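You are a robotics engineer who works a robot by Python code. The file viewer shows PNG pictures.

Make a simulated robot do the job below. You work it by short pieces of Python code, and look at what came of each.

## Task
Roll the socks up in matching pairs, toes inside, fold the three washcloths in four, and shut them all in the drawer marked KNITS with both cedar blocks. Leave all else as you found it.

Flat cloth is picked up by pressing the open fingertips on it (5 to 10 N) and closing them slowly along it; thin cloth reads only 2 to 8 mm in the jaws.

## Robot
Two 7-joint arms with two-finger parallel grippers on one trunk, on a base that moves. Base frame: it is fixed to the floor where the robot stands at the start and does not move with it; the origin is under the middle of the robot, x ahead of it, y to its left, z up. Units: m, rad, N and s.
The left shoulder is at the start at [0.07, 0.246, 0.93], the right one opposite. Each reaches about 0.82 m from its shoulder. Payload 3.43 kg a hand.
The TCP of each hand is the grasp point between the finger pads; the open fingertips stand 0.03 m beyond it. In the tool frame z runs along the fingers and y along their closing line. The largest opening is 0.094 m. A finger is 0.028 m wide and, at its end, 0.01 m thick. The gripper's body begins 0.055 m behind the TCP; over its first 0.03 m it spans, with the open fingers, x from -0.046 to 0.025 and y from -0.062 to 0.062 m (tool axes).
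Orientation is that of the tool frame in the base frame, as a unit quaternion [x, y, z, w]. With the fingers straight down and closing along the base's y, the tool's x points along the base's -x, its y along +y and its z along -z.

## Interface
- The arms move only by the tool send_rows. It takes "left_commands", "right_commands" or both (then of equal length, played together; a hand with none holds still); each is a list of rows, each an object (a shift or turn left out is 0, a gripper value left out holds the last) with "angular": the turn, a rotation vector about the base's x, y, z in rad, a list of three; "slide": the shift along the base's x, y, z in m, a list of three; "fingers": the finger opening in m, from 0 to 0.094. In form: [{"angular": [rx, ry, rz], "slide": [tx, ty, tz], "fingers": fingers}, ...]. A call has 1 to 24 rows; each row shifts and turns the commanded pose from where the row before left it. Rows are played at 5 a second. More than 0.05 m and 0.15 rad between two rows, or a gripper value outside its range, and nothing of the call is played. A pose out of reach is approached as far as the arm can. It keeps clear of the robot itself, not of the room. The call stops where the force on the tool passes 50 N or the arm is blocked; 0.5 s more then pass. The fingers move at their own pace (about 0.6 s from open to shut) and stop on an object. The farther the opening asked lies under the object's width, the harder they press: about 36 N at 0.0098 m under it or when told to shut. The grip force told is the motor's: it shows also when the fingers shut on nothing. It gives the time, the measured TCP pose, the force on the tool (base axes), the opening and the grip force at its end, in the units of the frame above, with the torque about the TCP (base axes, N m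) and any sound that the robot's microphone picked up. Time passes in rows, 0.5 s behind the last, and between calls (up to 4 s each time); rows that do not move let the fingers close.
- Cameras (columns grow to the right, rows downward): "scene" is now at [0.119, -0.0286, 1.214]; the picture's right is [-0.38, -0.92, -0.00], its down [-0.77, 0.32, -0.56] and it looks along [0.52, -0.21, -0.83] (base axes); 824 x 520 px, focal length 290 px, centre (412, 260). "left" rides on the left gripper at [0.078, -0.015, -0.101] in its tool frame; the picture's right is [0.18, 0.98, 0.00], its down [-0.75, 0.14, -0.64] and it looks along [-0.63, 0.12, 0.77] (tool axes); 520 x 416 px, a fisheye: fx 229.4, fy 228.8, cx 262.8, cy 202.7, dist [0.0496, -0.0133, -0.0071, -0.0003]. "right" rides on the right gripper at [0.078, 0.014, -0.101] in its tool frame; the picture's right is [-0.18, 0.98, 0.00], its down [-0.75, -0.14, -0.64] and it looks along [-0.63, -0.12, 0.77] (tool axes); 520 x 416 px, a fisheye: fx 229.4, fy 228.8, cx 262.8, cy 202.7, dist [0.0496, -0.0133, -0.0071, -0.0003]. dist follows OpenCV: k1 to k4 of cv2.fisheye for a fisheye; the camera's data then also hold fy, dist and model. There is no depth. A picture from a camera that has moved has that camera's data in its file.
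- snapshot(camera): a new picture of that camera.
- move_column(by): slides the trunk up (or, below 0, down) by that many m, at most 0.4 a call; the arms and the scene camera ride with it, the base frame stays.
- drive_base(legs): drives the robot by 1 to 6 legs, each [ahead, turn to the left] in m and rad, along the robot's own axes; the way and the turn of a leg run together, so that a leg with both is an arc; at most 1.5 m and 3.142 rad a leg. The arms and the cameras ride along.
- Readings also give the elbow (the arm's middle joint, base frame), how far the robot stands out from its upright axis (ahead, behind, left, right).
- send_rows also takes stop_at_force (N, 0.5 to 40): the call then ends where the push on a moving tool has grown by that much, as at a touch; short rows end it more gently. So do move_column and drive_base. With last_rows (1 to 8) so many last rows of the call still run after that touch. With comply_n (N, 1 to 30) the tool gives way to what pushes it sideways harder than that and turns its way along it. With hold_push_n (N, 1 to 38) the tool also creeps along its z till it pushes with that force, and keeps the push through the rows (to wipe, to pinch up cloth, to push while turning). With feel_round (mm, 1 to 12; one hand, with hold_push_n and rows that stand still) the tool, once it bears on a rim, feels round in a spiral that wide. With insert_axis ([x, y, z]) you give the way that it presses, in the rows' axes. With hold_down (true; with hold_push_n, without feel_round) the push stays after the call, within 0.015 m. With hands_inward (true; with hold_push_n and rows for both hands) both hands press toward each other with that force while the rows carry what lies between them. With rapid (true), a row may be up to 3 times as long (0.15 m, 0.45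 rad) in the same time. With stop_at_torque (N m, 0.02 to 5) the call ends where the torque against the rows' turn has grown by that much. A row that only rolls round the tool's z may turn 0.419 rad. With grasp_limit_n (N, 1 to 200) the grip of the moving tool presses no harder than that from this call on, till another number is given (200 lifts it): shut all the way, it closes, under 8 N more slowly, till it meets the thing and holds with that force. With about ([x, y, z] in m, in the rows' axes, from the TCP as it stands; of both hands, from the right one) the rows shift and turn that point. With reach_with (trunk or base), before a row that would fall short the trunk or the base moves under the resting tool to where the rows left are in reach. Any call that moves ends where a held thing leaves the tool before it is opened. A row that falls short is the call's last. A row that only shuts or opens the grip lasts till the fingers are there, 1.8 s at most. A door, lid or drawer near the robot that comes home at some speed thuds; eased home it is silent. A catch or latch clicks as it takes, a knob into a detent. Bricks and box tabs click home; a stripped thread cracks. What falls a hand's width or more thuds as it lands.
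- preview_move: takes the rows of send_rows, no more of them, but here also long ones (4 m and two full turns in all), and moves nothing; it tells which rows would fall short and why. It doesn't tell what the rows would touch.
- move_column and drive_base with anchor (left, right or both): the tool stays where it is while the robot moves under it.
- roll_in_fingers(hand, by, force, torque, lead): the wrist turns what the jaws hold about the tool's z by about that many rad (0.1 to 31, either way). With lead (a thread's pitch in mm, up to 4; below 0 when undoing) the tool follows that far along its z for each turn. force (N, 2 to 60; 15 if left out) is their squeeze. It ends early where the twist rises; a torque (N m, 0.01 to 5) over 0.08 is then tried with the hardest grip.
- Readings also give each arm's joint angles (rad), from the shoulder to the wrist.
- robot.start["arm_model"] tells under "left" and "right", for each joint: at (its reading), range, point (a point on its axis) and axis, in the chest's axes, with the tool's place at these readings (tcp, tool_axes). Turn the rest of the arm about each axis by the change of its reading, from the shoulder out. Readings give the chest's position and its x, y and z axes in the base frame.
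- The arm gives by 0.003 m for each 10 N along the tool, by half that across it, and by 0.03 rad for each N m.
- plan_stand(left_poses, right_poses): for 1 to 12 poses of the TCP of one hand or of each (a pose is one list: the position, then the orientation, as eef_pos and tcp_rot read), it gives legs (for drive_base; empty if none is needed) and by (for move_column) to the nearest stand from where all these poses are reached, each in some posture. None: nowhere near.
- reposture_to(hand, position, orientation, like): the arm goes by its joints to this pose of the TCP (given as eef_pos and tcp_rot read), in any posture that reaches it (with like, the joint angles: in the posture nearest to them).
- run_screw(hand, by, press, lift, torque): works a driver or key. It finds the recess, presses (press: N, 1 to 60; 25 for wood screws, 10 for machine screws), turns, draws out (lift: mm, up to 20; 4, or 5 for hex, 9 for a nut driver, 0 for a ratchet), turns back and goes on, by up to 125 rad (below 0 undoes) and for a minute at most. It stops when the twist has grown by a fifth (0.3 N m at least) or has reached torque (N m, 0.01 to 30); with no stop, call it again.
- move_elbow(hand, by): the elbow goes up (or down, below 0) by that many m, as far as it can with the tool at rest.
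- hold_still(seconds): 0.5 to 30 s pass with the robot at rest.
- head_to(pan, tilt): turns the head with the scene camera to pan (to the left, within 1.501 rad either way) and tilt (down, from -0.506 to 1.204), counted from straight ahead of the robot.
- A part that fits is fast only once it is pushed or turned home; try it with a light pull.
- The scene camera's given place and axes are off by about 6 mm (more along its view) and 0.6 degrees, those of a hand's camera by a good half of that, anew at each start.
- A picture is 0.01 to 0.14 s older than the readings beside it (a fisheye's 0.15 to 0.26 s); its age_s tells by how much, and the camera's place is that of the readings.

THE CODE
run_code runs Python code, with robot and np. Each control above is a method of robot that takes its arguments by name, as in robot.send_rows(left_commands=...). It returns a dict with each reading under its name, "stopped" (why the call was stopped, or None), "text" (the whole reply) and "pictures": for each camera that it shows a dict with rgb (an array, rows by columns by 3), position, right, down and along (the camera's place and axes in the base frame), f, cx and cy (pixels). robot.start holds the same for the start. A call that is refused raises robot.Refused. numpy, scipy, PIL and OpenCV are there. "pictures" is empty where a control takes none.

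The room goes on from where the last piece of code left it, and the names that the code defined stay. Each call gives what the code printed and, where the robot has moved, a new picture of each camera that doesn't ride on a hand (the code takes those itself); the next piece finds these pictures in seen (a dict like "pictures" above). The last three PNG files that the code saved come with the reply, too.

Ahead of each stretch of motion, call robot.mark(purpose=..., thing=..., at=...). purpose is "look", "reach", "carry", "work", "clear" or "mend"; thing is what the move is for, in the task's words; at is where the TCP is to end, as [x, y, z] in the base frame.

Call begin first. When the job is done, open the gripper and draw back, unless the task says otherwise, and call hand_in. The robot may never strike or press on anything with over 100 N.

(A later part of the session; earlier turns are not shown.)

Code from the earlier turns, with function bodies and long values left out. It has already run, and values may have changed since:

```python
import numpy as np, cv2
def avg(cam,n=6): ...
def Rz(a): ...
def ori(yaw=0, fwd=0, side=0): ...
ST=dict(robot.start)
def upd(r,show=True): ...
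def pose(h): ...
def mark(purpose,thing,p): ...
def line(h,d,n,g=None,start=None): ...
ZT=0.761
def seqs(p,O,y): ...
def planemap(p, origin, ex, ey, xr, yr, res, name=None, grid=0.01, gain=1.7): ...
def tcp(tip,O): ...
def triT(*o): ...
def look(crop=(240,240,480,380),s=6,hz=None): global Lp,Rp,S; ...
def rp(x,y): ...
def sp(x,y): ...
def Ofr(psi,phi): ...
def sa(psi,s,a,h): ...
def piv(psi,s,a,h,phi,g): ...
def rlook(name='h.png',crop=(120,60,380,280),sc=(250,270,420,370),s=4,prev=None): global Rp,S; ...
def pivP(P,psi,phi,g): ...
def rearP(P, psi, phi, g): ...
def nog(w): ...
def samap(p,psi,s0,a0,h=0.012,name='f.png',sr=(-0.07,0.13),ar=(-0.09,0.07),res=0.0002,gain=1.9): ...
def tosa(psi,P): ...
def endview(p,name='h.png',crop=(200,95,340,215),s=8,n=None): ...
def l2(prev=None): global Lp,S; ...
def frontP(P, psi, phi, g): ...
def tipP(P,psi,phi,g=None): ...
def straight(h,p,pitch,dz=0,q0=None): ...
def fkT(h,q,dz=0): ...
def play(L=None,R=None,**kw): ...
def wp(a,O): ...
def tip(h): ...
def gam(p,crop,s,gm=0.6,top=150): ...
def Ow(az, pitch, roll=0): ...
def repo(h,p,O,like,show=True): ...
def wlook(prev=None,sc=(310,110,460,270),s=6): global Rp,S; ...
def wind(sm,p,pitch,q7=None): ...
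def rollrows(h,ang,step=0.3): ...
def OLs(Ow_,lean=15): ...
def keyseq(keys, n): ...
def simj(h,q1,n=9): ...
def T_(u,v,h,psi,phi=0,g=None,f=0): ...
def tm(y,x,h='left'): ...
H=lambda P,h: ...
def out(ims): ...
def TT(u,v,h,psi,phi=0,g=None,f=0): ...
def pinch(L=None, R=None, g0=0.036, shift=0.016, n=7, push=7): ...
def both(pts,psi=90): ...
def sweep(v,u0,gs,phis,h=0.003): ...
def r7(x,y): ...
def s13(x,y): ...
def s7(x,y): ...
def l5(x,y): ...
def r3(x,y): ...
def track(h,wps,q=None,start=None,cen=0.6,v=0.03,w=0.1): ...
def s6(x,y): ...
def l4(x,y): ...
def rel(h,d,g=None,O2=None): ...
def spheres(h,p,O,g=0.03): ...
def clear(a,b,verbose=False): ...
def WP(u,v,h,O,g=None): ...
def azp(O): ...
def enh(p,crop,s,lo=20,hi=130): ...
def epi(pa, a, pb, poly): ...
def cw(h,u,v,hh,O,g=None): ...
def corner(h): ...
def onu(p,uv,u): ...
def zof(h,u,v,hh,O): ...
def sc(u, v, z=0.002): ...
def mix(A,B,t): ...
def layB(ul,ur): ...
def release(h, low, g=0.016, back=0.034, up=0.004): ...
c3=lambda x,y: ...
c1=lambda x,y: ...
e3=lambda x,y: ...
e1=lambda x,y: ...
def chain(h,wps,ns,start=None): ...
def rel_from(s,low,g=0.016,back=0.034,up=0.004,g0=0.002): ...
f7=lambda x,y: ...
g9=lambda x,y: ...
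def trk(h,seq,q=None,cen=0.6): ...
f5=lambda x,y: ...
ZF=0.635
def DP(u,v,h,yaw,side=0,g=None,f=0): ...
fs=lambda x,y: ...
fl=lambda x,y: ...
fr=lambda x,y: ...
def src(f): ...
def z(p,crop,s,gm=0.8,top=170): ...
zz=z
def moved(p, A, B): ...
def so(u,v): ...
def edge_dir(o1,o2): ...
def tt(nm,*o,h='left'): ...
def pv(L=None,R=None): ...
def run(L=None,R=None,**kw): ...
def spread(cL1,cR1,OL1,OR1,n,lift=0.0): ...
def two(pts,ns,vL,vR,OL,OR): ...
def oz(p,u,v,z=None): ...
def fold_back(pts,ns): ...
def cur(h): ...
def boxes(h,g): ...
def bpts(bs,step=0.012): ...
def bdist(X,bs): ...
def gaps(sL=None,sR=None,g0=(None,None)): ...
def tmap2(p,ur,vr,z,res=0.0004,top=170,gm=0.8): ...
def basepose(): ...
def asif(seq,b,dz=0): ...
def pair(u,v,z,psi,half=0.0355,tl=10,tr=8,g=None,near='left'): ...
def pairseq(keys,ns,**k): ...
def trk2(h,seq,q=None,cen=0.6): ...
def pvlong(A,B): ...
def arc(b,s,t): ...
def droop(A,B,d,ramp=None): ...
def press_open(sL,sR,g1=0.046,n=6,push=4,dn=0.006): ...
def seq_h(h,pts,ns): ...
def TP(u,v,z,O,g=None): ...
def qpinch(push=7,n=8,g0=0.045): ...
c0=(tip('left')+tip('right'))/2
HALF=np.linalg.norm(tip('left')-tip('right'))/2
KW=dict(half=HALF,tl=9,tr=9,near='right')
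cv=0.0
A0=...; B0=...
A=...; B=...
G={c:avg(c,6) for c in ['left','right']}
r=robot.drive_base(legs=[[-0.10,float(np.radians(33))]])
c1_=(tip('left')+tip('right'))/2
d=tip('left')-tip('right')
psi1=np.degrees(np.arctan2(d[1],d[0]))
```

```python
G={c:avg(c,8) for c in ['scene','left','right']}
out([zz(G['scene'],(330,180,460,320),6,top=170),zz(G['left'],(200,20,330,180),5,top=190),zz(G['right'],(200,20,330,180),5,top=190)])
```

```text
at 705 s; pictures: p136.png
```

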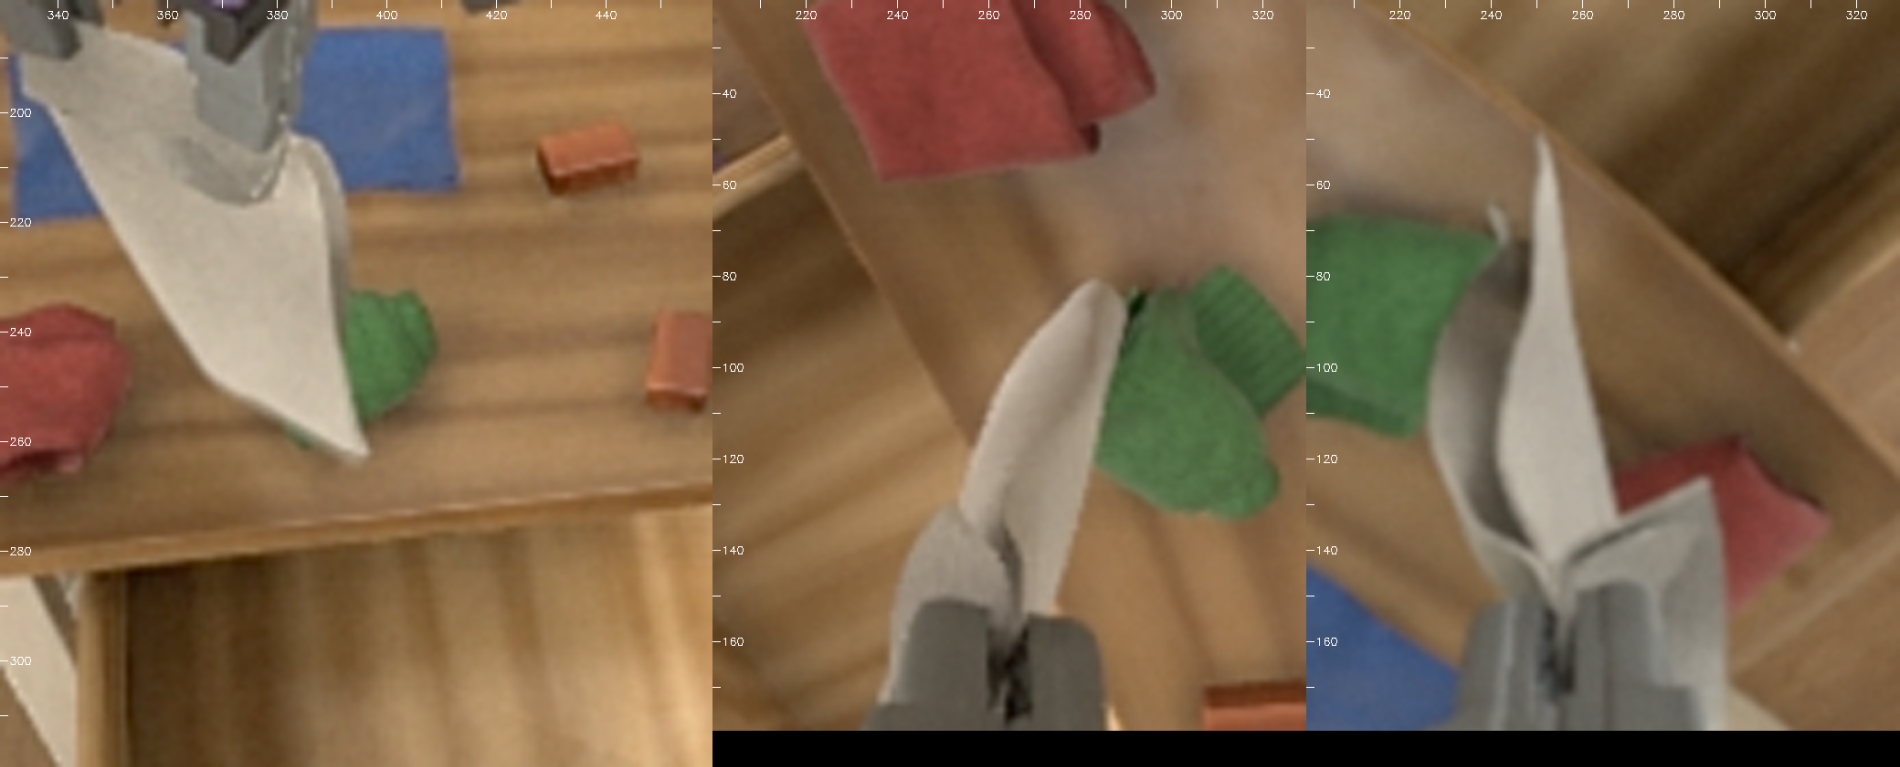

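```python
for cam,a,b in [('right',(251,49),(396,262.5)),('left',(283.5,80.5),(367,248))]:
    X=tt('bc',(G[cam],*a),(G['scene'],*so(*b)),h=cam); print('  pair frame',(Rz(-psi1)@(X-c1_)).round(3))
out([tmap2(G['scene'],(-0.30,0.02),(-0.30,0.30),0.736,res=0.0007,top=130),tmap2(G['scene'],(-0.30,0.02),(-0.30,0.30),0.64,res=0.0007,top=130)])
```

```text
bc [-0.0112  0.1102  0.8317] [0.0016, 0.0016] from other tip 0.223 tool [ 0.067 -0.002  0.18 ]
  pair frame [-0.078 -0.002 -0.188]
bc [0.0713 0.182  0.7899] [0.0021, 0.0021] from other tip 0.242 tool [0.024 0.026 0.23 ]
  pair frame [ 0.029 -0.026 -0.23 ]
at 705 s; pictures: p137.png
```

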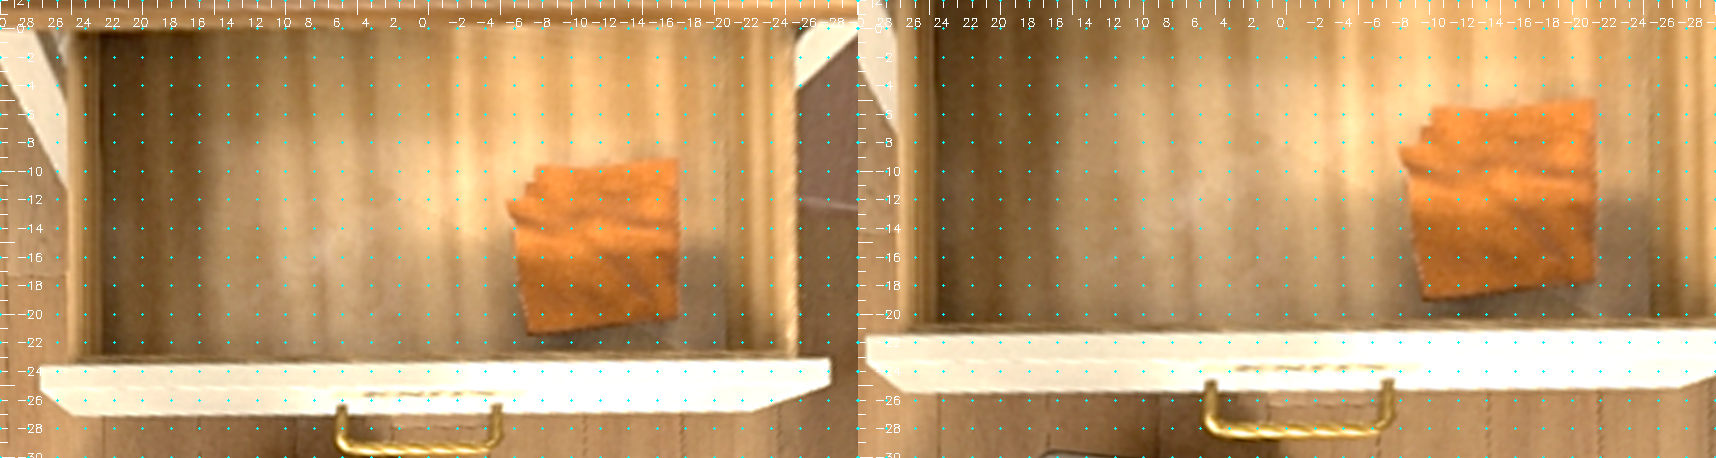

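```python
cv=0.002
keys=[(*c1_,psi1),(-0.07,0.085,1.01,68),(-0.16,0.02,0.955,82),(-0.195,cv,0.89,89),(-0.205,cv,ZF+0.213,90)]
A,B=pairseq(keys,[7,7,5,5],**KW); A,B=droop(A,B,-0.007,10)
print(gaps(A,B))
mark('carry','white washcloth',B[-1][0])
run(L=A,R=B)
```

```text
{'hands': (0.017, 0)}
["left joints allow a turn about the tool's z of: [6.109, -1.222]", "right joints allow a turn about the tool's z of: [2.967, -3.142]"]
  L [-0.2035  0.0465  0.8807] z [ 0.   -0.16 -0.99] y [ 1. -0.  0.] gap 0.0035 gF 12.1 F [-0.9, -0.5, -0.3] q [1.18 0.33 1.68 2.12 0.57 1.93 2.78]
  R [-0.205  -0.0436  0.8738] z [-0.    0.16 -0.99] y [-1.  0.  0.] gap 0.0032 gF 35.8 F [-0.4, 1.1, -0.9] q [ 1.82  1.02  1.08  2.44 -1.28 -1.34  0.09]
at 711 s; pictures: scene
```

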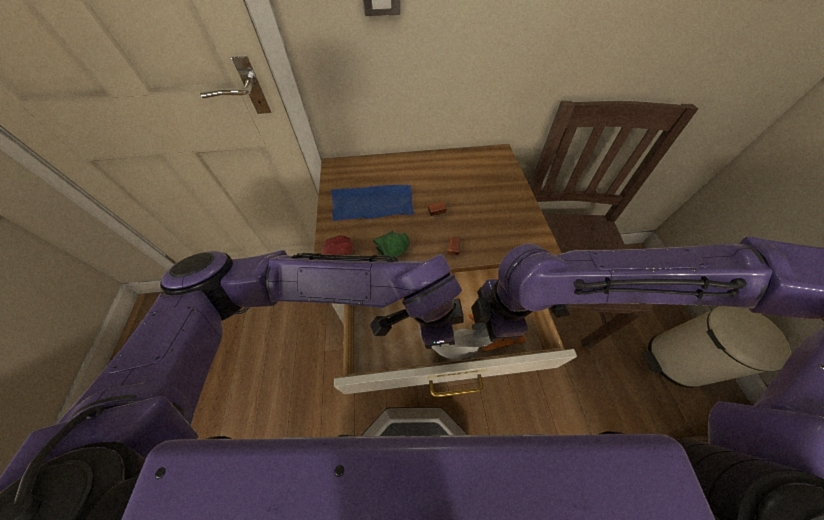

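```python
G={c:avg(c,8) for c in ['scene','left','right']}
out([zz(G['left'],(180,0,360,200),4,top=170),zz(G['right'],(170,0,350,200),4,top=170),zz(G['scene'],(400,300,500,420),4,top=150)])
```

```text
at 711 s; pictures: p138.png
```

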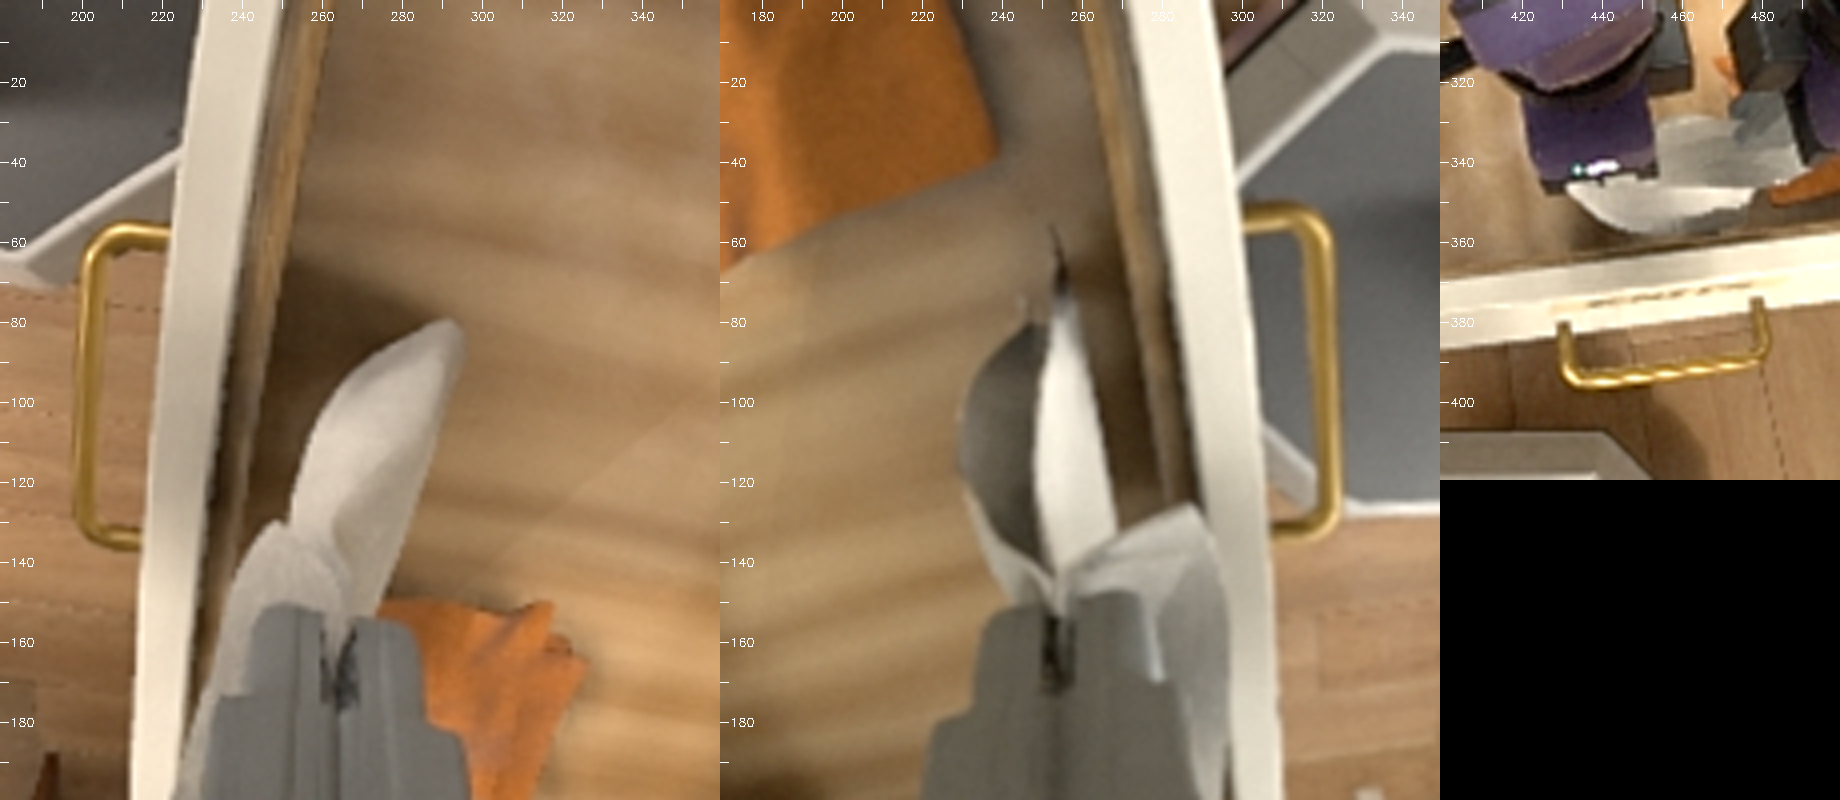

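```python
for zq in (0.635,0.645,0.655,0.665,0.675):
    a=oz(G['left'],292,79.5,zq); b=oz(G['right'],252,56,zq); b2=oz(G['right'],245,73,zq)
    print(zq,a,b,b2,np.linalg.norm(a-b).round(3),'len',np.linalg.norm(a-tip('left')).round(3),np.linalg.norm(b-tip('right')).round(3))
```

```text
0.635 [-0.1661  0.0368  0.635 ] [-0.2012 -0.0633  0.635 ] [-0.1866 -0.0409  0.635 ] 0.106 len 0.219 0.211
0.645 [-0.1676  0.0399  0.645 ] [-0.2018 -0.0655  0.645 ] [-0.1876 -0.0438  0.645 ] 0.111 len 0.209 0.201
0.655 [-0.1692  0.043   0.655 ] [-0.2023 -0.0677  0.655 ] [-0.1886 -0.0467  0.655 ] 0.116 len 0.199 0.191
0.665 [-0.1707  0.046   0.665 ] [-0.2029 -0.0699  0.665 ] [-0.1896 -0.0496  0.665 ] 0.12 len 0.189 0.182
0.675 [-0.1723  0.0491  0.675 ] [-0.2034 -0.0721  0.675 ] [-0.1906 -0.0525  0.675 ] 0.125 len 0.179 0.172
at 711 s; pictures: none, as the robot has not moved
```

```python
cv=0.007
keys=[(-0.205,0.002,ZF+0.213,90),(-0.207,0.004,ZF+0.197,92),(-0.148,cv,ZF+0.183,92),(-0.122,cv,ZF+0.165,91),(-0.054,cv,ZF+0.082,90)]
A,B=pairseq(keys,[3,8,4,9],**KW); A,B=droop(A,B,-0.007)
print(gaps(A,B))
mark('work','white washcloth',B[-1][0])
run(L=A,R=B)
G={c:avg(c,8) for c in ['scene','left','right']}
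out([tmap2(G[c],(-0.25,0.0),(-0.12,0.12),ZF+0.004,res=0.0004,top=150) for c in ['scene','left','right']])
```

```text
{'hands': (0.018, 0), 'Ledge': (0.028, 23), 'Redge': (0.028, 23)}
["left joints allow a turn about the tool's z of: [5.76, -1.396]", "right joints allow a turn about the tool's z of: [4.887, -2.618]"]
  L [-0.0541  0.0518  0.7505] z [ 0.   -0.15 -0.99] y [1. 0. 0.] gap 0.0035 gF 12.3 F [-0.6, -1.2, -0.8] q [1.02 0.3  1.67 1.52 0.62 1.59 2.42]
  R [-0.0542 -0.0388  0.743 ] z [ 0.    0.16 -0.99] y [-1. -0. -0.] gap 0.0035 gF 36.4 F [-0.7, 0.8, -0.5] q [ 1.47  0.64  1.13  1.7  -1.32 -1.12 -0.32]
at 717 s; pictures: scene, p139.png
```

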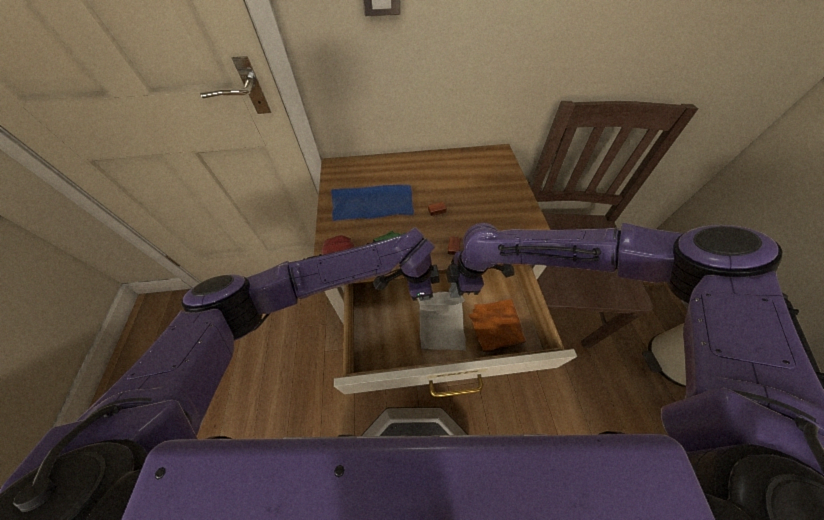

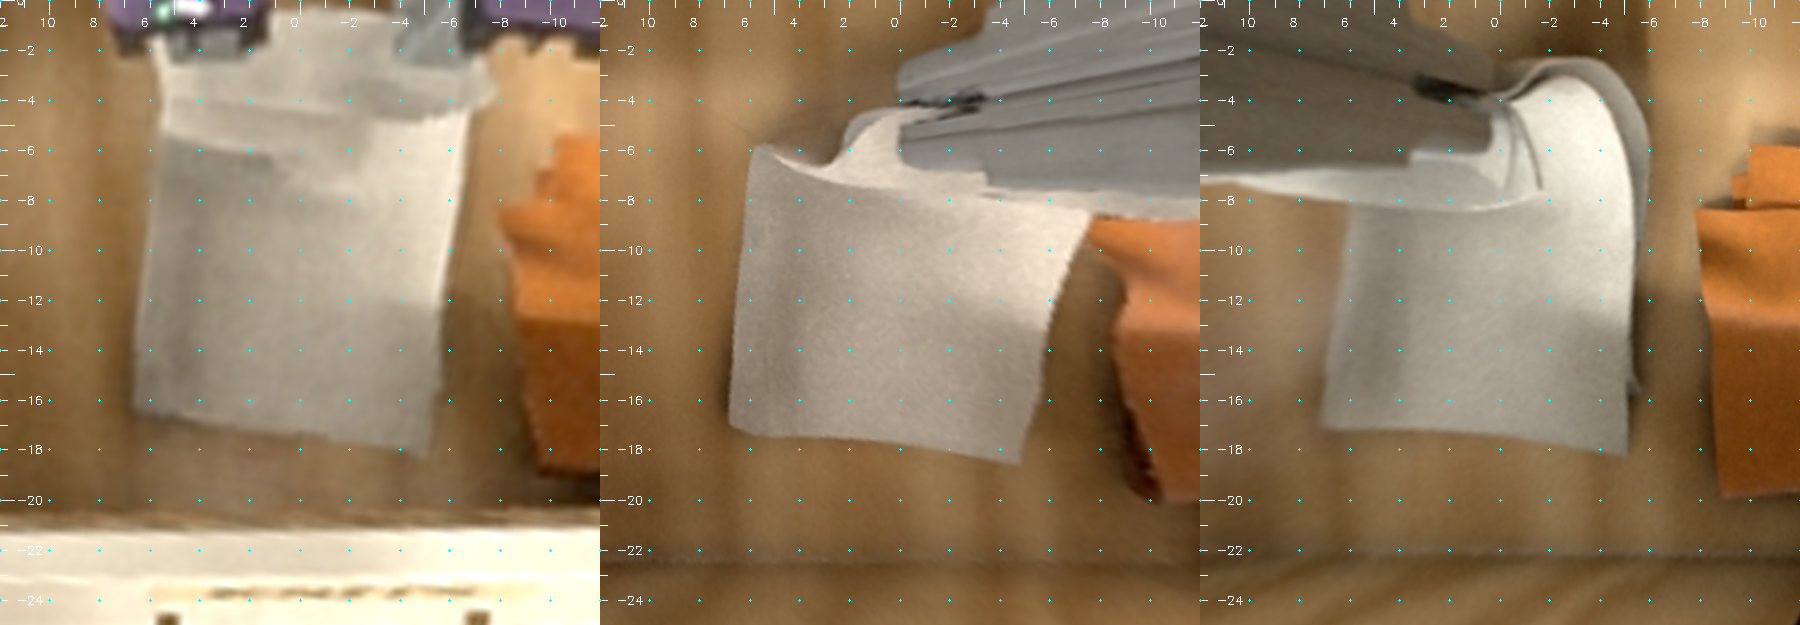

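```python
keys=[(-0.054,cv,ZF+0.082,90),(-0.08,cv,ZF+0.073,90),(-0.108,0.006,ZF+0.058,89),(-0.13,0.006,ZF+0.043,88),(-0.14,0.006,ZF+0.033,88),(-0.136,0.006,ZF+0.018,88)]
A,B=pairseq(keys,[3,3,3,2,3],**KW)
n=len(A); A=[(a[0]+np.array([0,0,0.0035*(1-i/(n-1))]),a[1],None) for i,a in enumerate(A)]; B=[(b[0]-np.array([0,0,0.0035*(1-i/(n-1))]),b[1],None) for i,b in enumerate(B)]
print(gaps(A,B))
mark('work','white washcloth',B[-1][0])
run(L=A,R=B)
G={c:avg(c,8) for c in ['left','right']}
out([tmap2(G[c],(-0.25,0.0),(-0.12,0.12),ZF+0.004,res=0.0003,top=150) for c in ['left','right']])
```

```text
{'hands': (0.017, 7), 'Lfront': (0.028, 11), 'Rfront': (0.023, 11), 'Ledge': (0.033, 3), 'Redge': (0.027, 2)}
["left joints allow a turn about the tool's z of: [6.109, -1.222]", "right joints allow a turn about the tool's z of: [2.967, -2.967]"]
  L [-0.1344  0.0508  0.6822] z [-0.01 -0.16 -0.99] y [ 1.   -0.03 -0.01] gap 0.0035 gF 12.5 F [-0.6, -0.1, 1.1] q [0.86 0.32 1.58 1.62 0.48 1.48 2.58]
  R [-0.1379 -0.0397  0.6837] z [ 0.01  0.16 -0.99] y [-1.    0.03 -0.  ] gap 0.0035 gF 35.6 F [-0.4, 0.6, -0.3] q [ 1.39  0.7   1.    1.88 -1.66 -0.96 -0.08]
at 720 s; pictures: scene, p140.png
```

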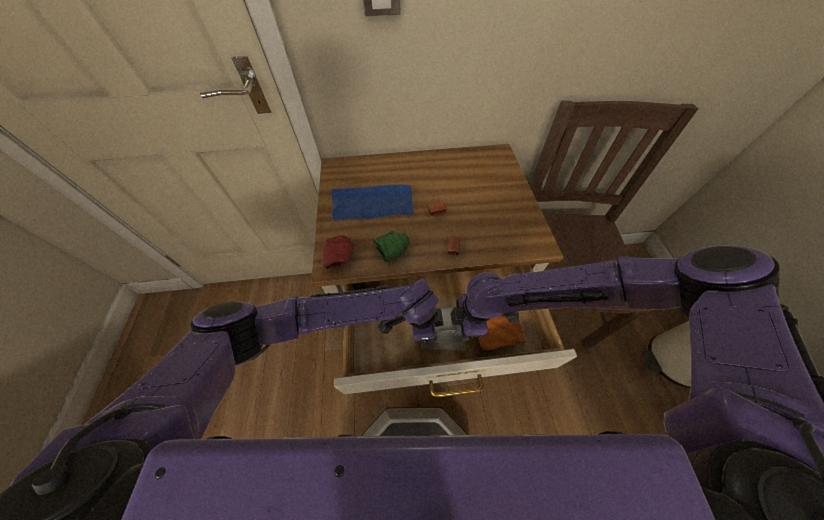

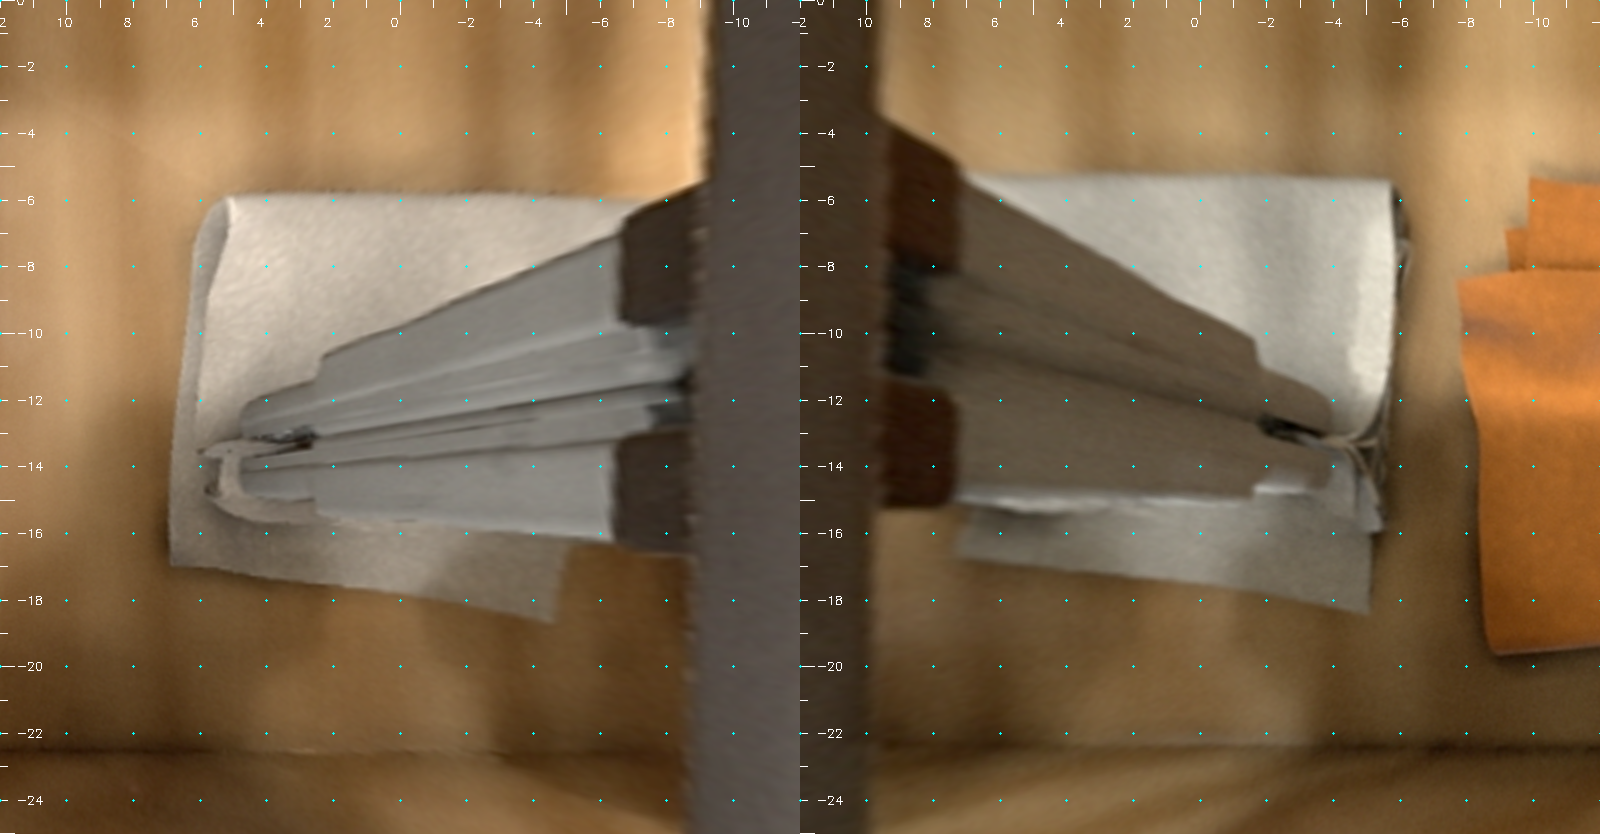

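```python
def set_down(zt=0.6415,fmin=2.5):
    play(L=line('left',(0,0,zt-tip('left')[2]),3),R=line('right',(0,0,zt-tip('right')[2]),3),show=False)
    for k in range(3):
        f=[ST[h+'_wrist_force'][2] for h in ('left','right')]
        print('down',f,tip('left')[2].round(4),tip('right')[2].round(4))
        if min(f)>=fmin: return
        d=[-0.0018 if x<fmin else 0 for x in f]
        play(L=line('left',(0,0,d[0]),1),R=line('right',(0,0,d[1]),1),show=False)
    print('down',[ST[h+'_wrist_force'][2] for h in ('left','right')])
def open_even(g1=0.046,n=8):
    S=[[(pose(h)[0],pose(h)[1],g) for g in np.linspace(0.004,g1,n+1)[1:]] for h in ('left','right')]
    return play(L=S[0],R=S[1])
mark('work','white washcloth',pose('right')[0]-np.array([0,0,0.012]))
set_down(0.6405)
open_even()
G={c:avg(c,8) for c in ['left','right']}
out([tmap2(G[c],(-0.25,0.0),(-0.12,0.12),ZF+0.004,res=0.0003,top=150) for c in ['left','right']])
```

```text
down [4.5, 4.2] 0.6426 0.6425
["left joints allow a turn about the tool's z of: [6.109, -1.222]", "right joints allow a turn about the tool's z of: [3.142, -2.967]"]
  L [-0.1342  0.0511  0.6726] z [-0.01 -0.16 -0.99] y [ 1.   -0.03 -0.01] gap 0.0464 gF 0.0 F [-0.1, 0.4, 0.2] q [0.85 0.31 1.58 1.6  0.48 1.46 2.57]
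  R [-0.1378 -0.0391  0.6728] z [ 0.01  0.15 -0.99] y [-1.    0.04 -0.  ] gap 0.0458 gF 0.1 F [-0.6, 0.5, -0.4] q [ 1.35  0.69  1.01  1.85 -1.68 -0.96 -0.09]
at 739 s; pictures: scene, p141.png
```

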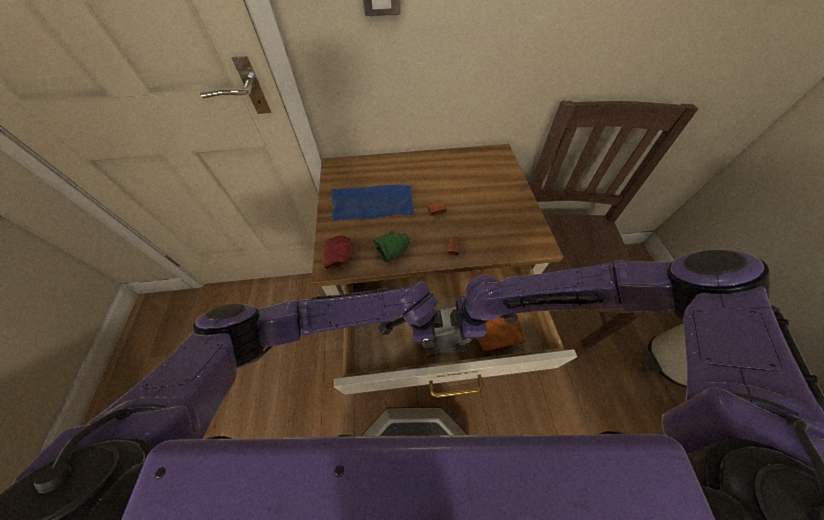

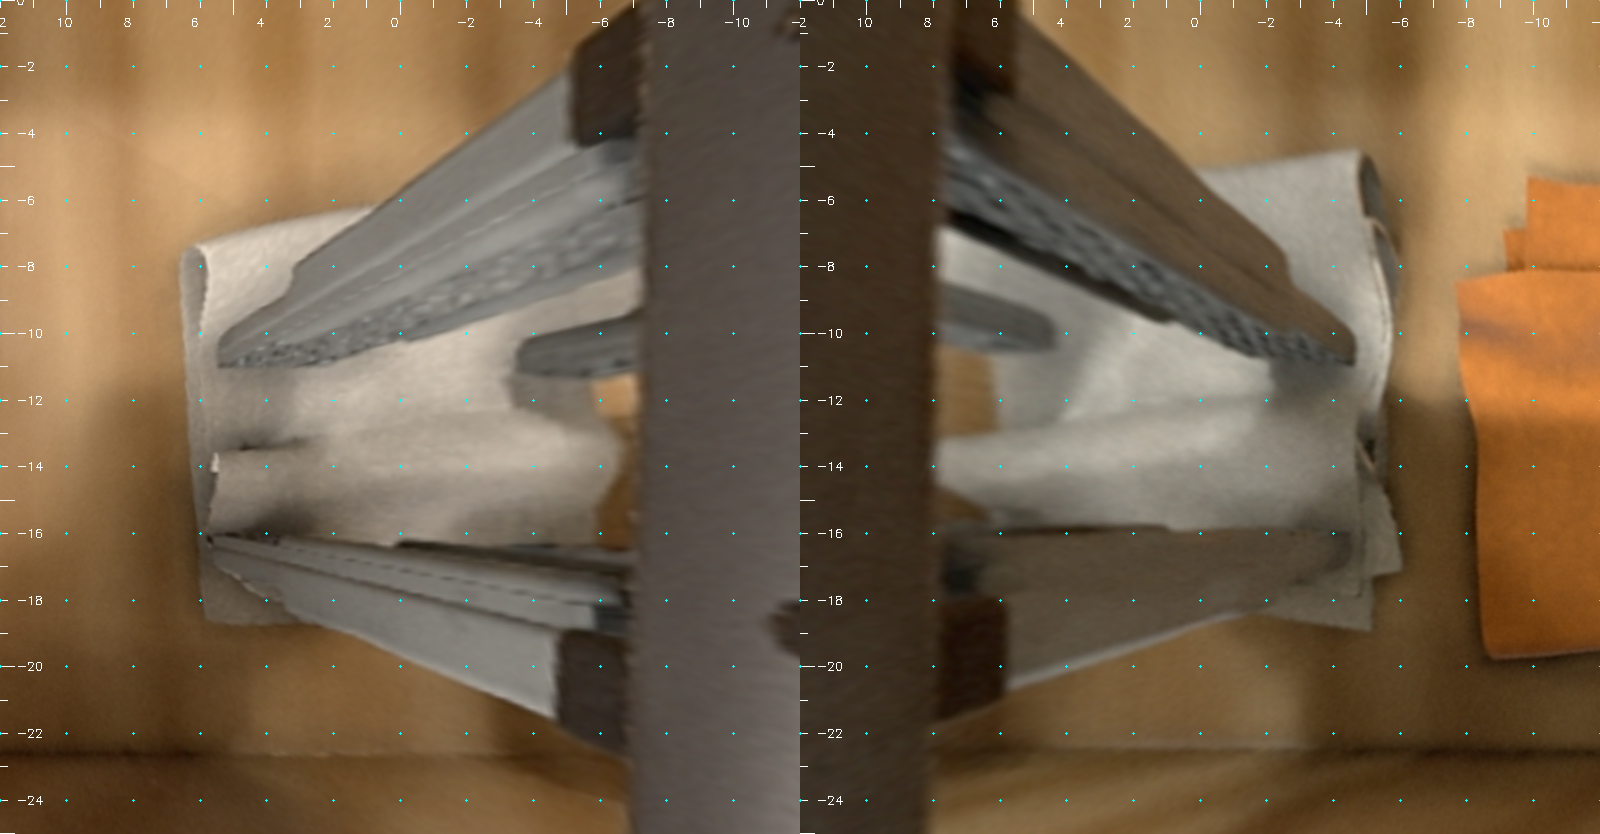

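```python
c0=(tip('left')+tip('right'))/2
KW2=dict(half=HALF,tl=9,tr=9,near='right',g=0.045)
A,B=pairseq([(*c0,88),(c0[0],c0[1],0.69,88),(-0.11,0.02,0.79,70),(-0.04,0.06,0.85,35)],[4,6,7],**KW2)
print(gaps(A,B))
mark('clear','white washcloth',B[-1][0])
run(L=A,R=B)
G={c:avg(c,8) for c in ['scene','left','right']}
out([tmap2(G[c],(-0.25,0.0),(-0.12,0.12),ZF+0.008,res=0.0004,top=150) for c in ['scene','left','right']])
```

```text
{'hands': (0.017, 0), 'Lfront': (0.029, 0), 'Rfront': (0.024, 0), 'Ledge': (0.052, 11)}
["left joints allow a turn about the tool's z of: [4.189, -2.793]", "right joints allow a turn about the tool's z of: [3.142, -4.189]"]
  L [-0.0025  0.0857  0.8779] z [-0.13 -0.09 -0.99] y [ 0.57 -0.82  0.  ] gap 0.0435 gF 0.1 F [-1.1, -0.6, 0.3] q [1.42 0.34 1.59 1.44 1.03 1.79 1.24]
  R [-0.0772  0.0335  0.8768] z [ 0.12  0.09 -0.99] y [-0.57  0.82  0.  ] gap 0.0458 gF 0.1 F [-0.9, 0.4, -0.4] q [ 1.81  0.53  1.14  1.98 -1.24 -1.29  1.06]
at 743 s; pictures: scene, p142.png
```

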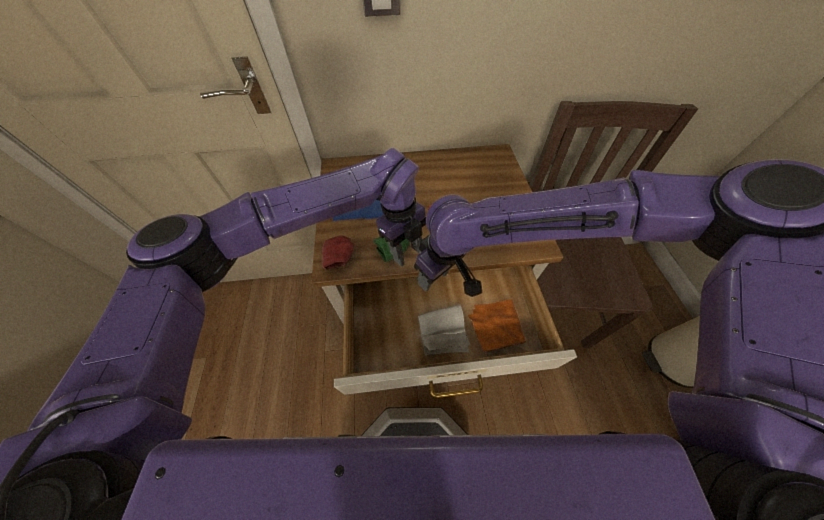

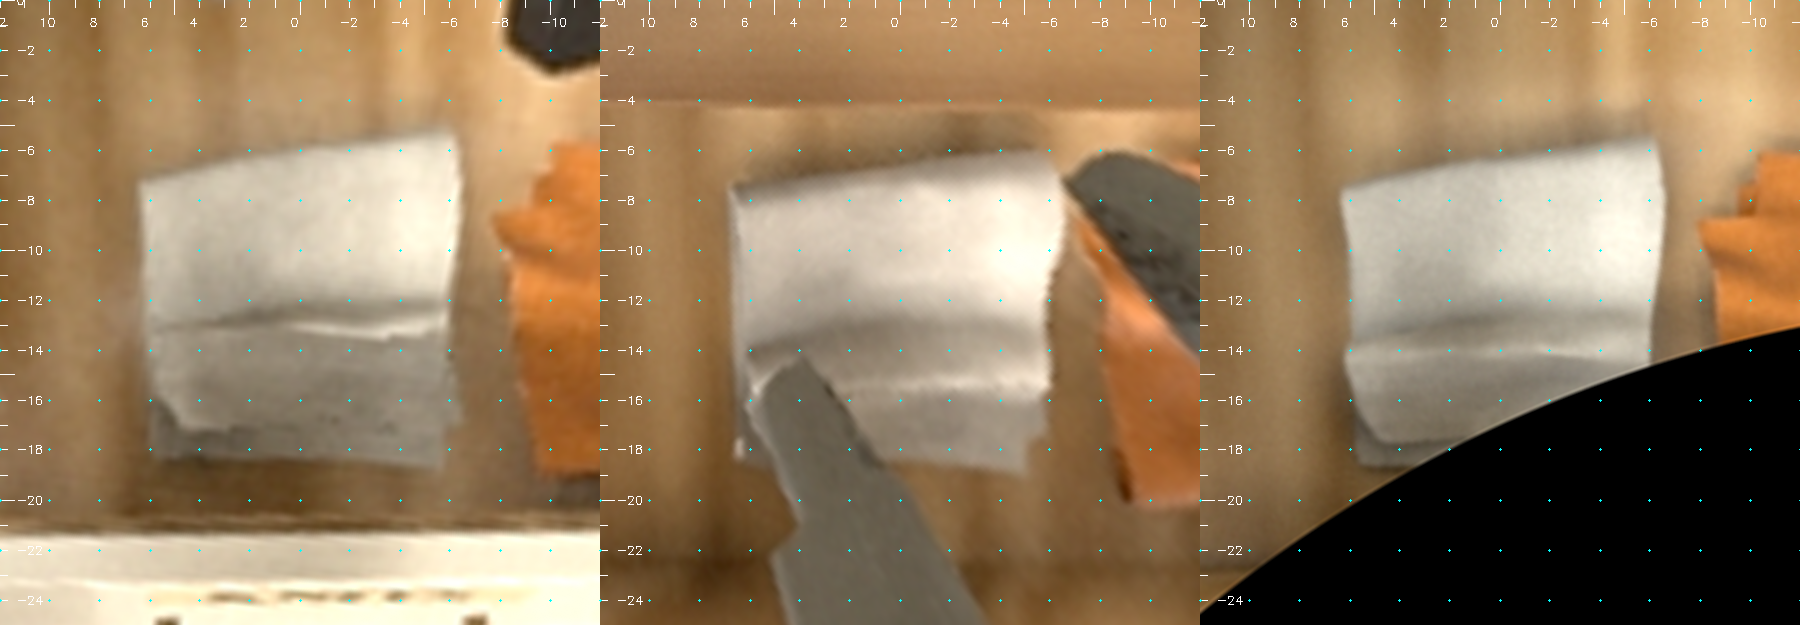

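```python
mark('reach','blue washcloth',np.array([0.26,0.08,0.85]))
r=robot.drive_base(legs=[[0.225,0.0]])
upd(r,False); print(r['stopped'],basepose())
c1_=(tip('left')+tip('right'))/2; d=tip('left')-tip('right'); psi1=np.degrees(np.arctan2(d[1],d[0])); print(c1_,psi1)
A,B=pairseq([(*c1_,psi1),(0.258,0.075,0.825,0)],[8],half=0.048,tl=8,tr=8,near='right',g=0.045)
print(gaps(A,B))
run(L=A,R=B)
G={c:avg(c,8) for c in ['scene','left','right']}
out([tmap2(G[c],(0.16,0.36),(0.0,0.31),ZT+0.004,res=0.0005,top=120) for c in ['scene','left','right']])
```

```text
None (np.float64(-0.2875942996265672), np.float64(0.10547610545665942), np.float64(-6.260112316031908))
[0.17984733 0.03529449 0.84835841] 35.3840005976242
{'hands': (0.029, 7), 'Lwall': (0.051, 7)}
["left joints allow a turn about the tool's z of: [3.316, -2.793]", "right joints allow a turn about the tool's z of: [1.92, -4.712]"]
  L [0.311  0.0747 0.8542] z [-0.15 -0.   -0.99] y [-0. -1.  0.] gap 0.0435 gF 0.1 F [-1.1, 0.2, 0.2] q [1.47 0.07 1.44 0.8  1.13 1.82 0.26]
  R [0.2068 0.0747 0.8542] z [ 0.13  0.   -0.99] y [0. 1. 0.] gap 0.0458 gF 0.1 F [-0.2, 0.6, -0.7] q [ 1.78  0.16  1.09  1.56 -1.12 -1.29  1.61]
at 747 s; pictures: scene, p143.png
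```

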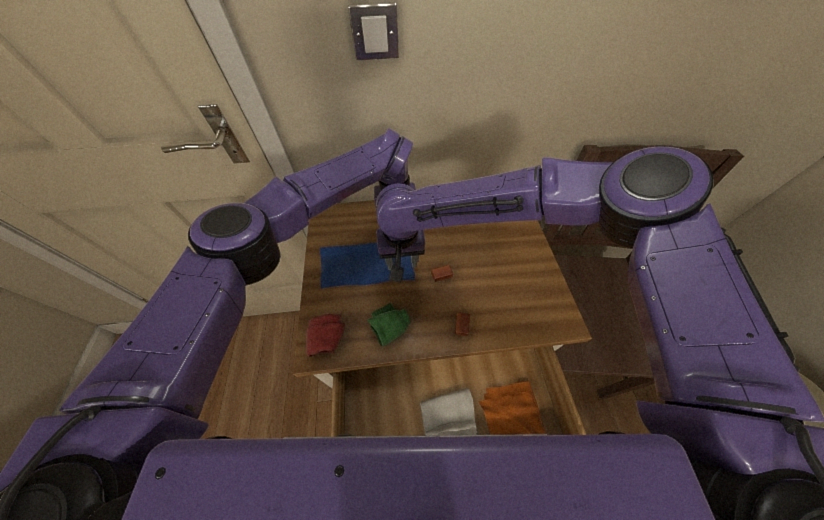

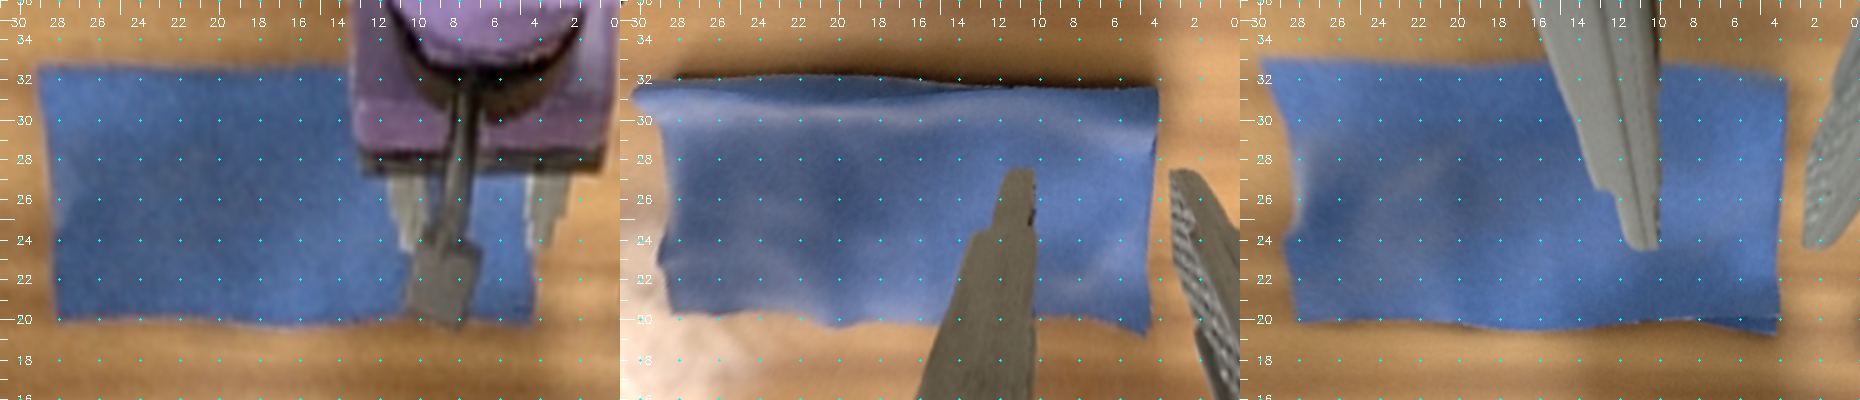

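```python
def qpinch(push=7,n=10,g0=0.045,dv=0.008):
    for k in range(3):
        play(L=line('left',(0,0,0),3),R=line('right',(0,0,0),3),hold_push_n=push,show=False)
        fl,fr_=ST['left_wrist_force'][2],ST['right_wrist_force'][2]
        print('press',fl,fr_,(tip('left')[2]-ZT).round(4),(tip('right')[2]-ZT).round(4))
        if min(fl,fr_)>3.5: break
    else: raise RuntimeError('no touch')
    gs=list(np.linspace(g0,0.0085,n)[1:])+[0.0,0.0]
    S=[[(pose(h)[0]+np.array([0,dv*min(1,(i+1)/(n-1)),0]),pose(h)[1],g) for i,g in enumerate(gs)] for h in ('left','right')]
    return play(L=S[0],R=S[1],hold_push_n=push)
A=chain('left',[WP(0.304,0.079,0.03,ori(180,7),0.045),WP(0.303,0.079,0.008,ori(180,7),0.045)],[3,3])
B=chain('right',[WP(0.216,0.079,0.03,ori(0,9),0.045),WP(0.218,0.079,0.007,ori(0,9),0.045)],[3,3])
print(gaps(A,B),pv(A+[WP(0.303,0.085,-0.004,ori(180,7),0.045)],B+[B[-1]]))
mark('reach','blue washcloth',B[-1][0])
run(L=A,R=B,show=False)
mark('work','blue washcloth',B[-1][0])
qpinch(n=10,dv=0.008)
G={c:avg(c,6) for c in ['left','right']}
out([zz(G[c],(170,80,370,230),4.5,top=130) for c in ['left','right']])
```

```text
{'hands': (0.018, 5), 'Lwall': (0.051, 0)} every row is in reach
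press 4.8 8.5 0.0027 0.0032
["left joints allow a turn about the tool's z of: [3.316, -2.793]", "right joints allow a turn about the tool's z of: [1.745, -4.538]"]
  L [0.3046 0.0857 0.7932] z [-0.11  0.   -0.99] y [-0. -1. -0.] gap 0.002 gF 31.4 F [-0.3, 0.0, 6.5] q [1.37 0.11 1.44 0.84 1.1  1.67 0.34]
  R [0.2139 0.0871 0.7942] z [ 0.17 -0.01 -0.99] y [ 0.    1.   -0.01] gap 0.0038 gF 36.1 F [0.5, -1.4, 7.0] q [ 1.68  0.06  1.01  1.44 -1.24 -1.17  1.61]
at 764 s; pictures: scene, p144.png
```

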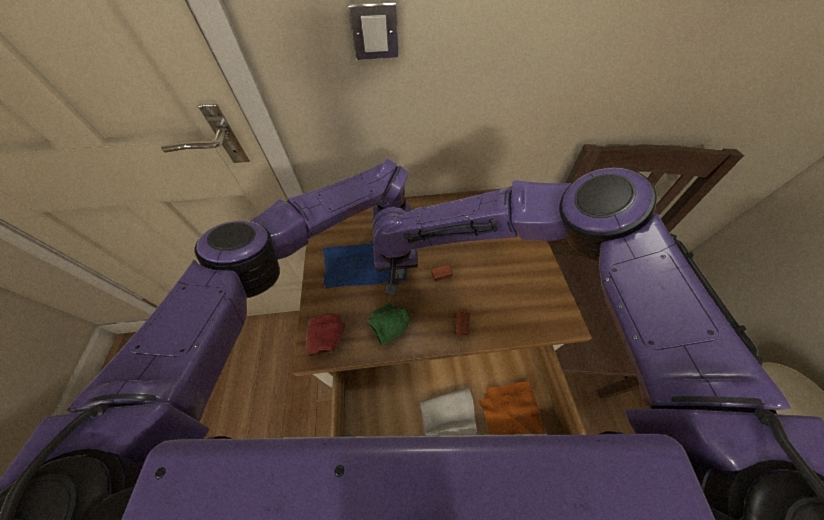

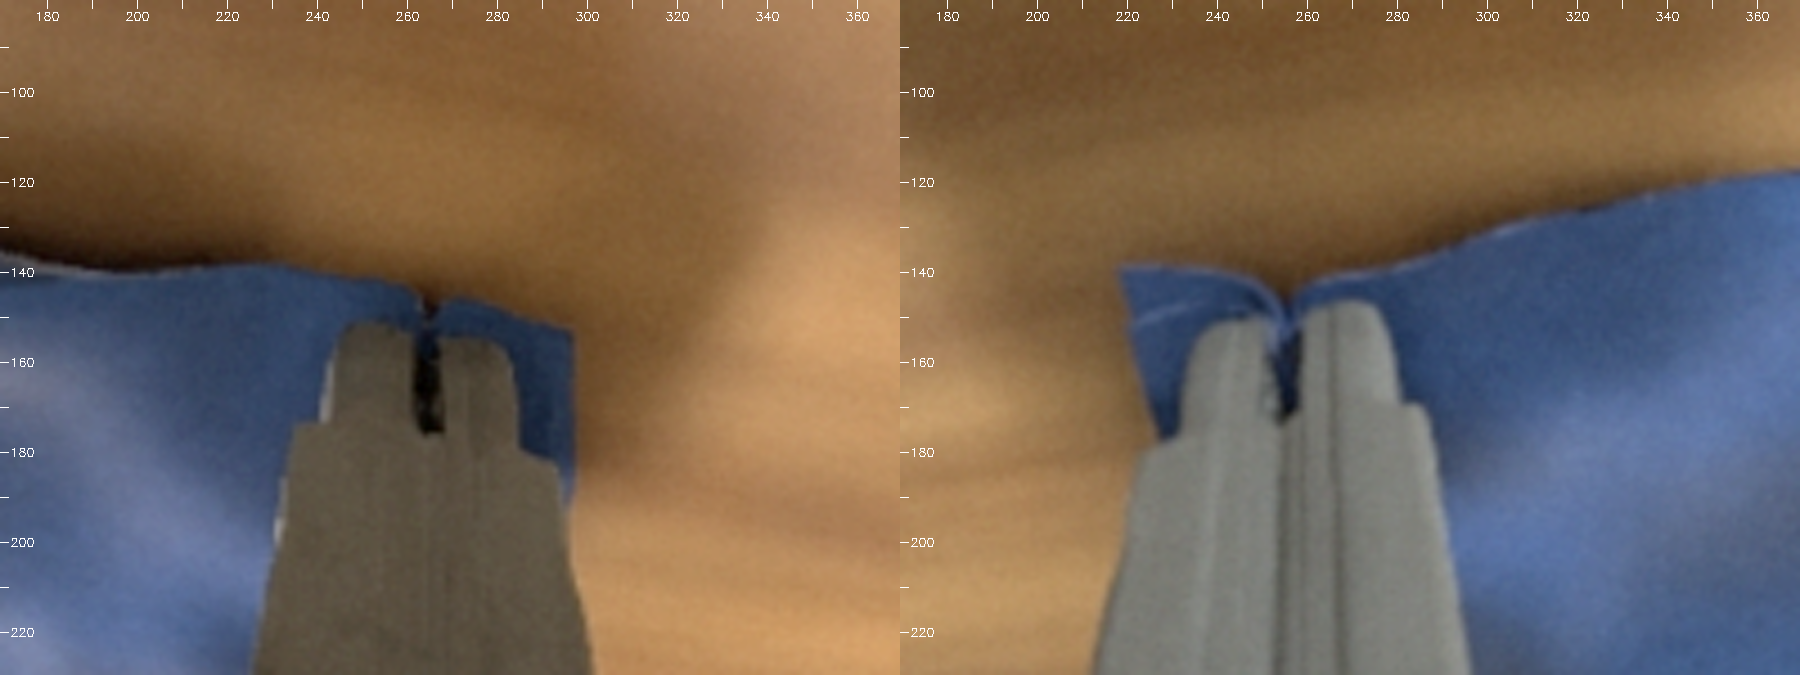

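```python
c0=(tip('left')+tip('right'))/2; HALF=np.linalg.norm(tip('left')-tip('right'))/2; print(c0,HALF)
KW=dict(half=HALF,tl=8,tr=9,near='right')
cv=0.143
A0,B0=pairseq([(*c0,0),(0.26,0.095,ZT+0.055,0),(0.258,0.13,0.90,0),(0.245,0.145,0.975,10),(0.195,0.125,1.015,55)],[5,5,5,9],**KW)
print(gaps(A0,B0),pv(A0,B0))
b=arc(basepose(),-0.225,0)
keys=[(-0.028,0.149,1.015,55),(-0.045,cv,0.93,82),(-0.028,cv,ZF+0.21,90),(-0.09,cv,ZF+0.18,90),(-0.18,cv,ZF+0.08,90),(-0.085,cv,ZF+0.006,90)]
A,B=pairseq([keys[0]]+keys,[1,3,2,2,3,3],**KW)
print(np.round(b,3),pvlong(A0[3::4]+asif(A,b),B0[3::4]+asif(B,b))[:200],gaps(A,B))
mark('carry','blue washcloth',B0[-1][0])
run(L=A0[:5],R=B0[:5])
G={c:avg(c,6) for c in ['left','right']}
out([zz(G[c],(150,60,390,230),3.8,top=130) for c in ['left','right']])
```

```text
[0.26011657 0.0863183  0.76400749] 0.0411456033305377
{'hands': (0.016, 0), 'Lwall': (0.053, 0)} every row is in reach
[-0.511  0.13  -6.26 ] every row is in reach {'hands': (0.016, 0), 'Lfront': (0.026, 10), 'Rfront': (0.025, 10), 'Llwall': (0.023, 13), 'Ledge': (0.015, 13), 'Redge': (0.015, 13)}
["left joints allow a turn about the tool's z of: [3.316, -2.793]", "right joints allow a turn about the tool's z of: [1.92, -4.712]"]
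  L [0.3066 0.0963 0.8414] z [-0.16  0.   -0.99] y [ 0.01 -1.   -0.01] gap 0.002 gF 31.6 F [-1.0, -0.4, 0.3] q [1.46 0.15 1.43 0.89 1.14 1.8  0.28]
  R [0.215  0.0949 0.8423] z [ 0.13  0.01 -0.99] y [-0.01  1.    0.01] gap 0.0038 gF 36.0 F [-0.2, 0.6, -1.0] q [ 1.76  0.08  1.08  1.46 -1.1  -1.26  1.58]
at 765 s; pictures: scene, p145.png
```

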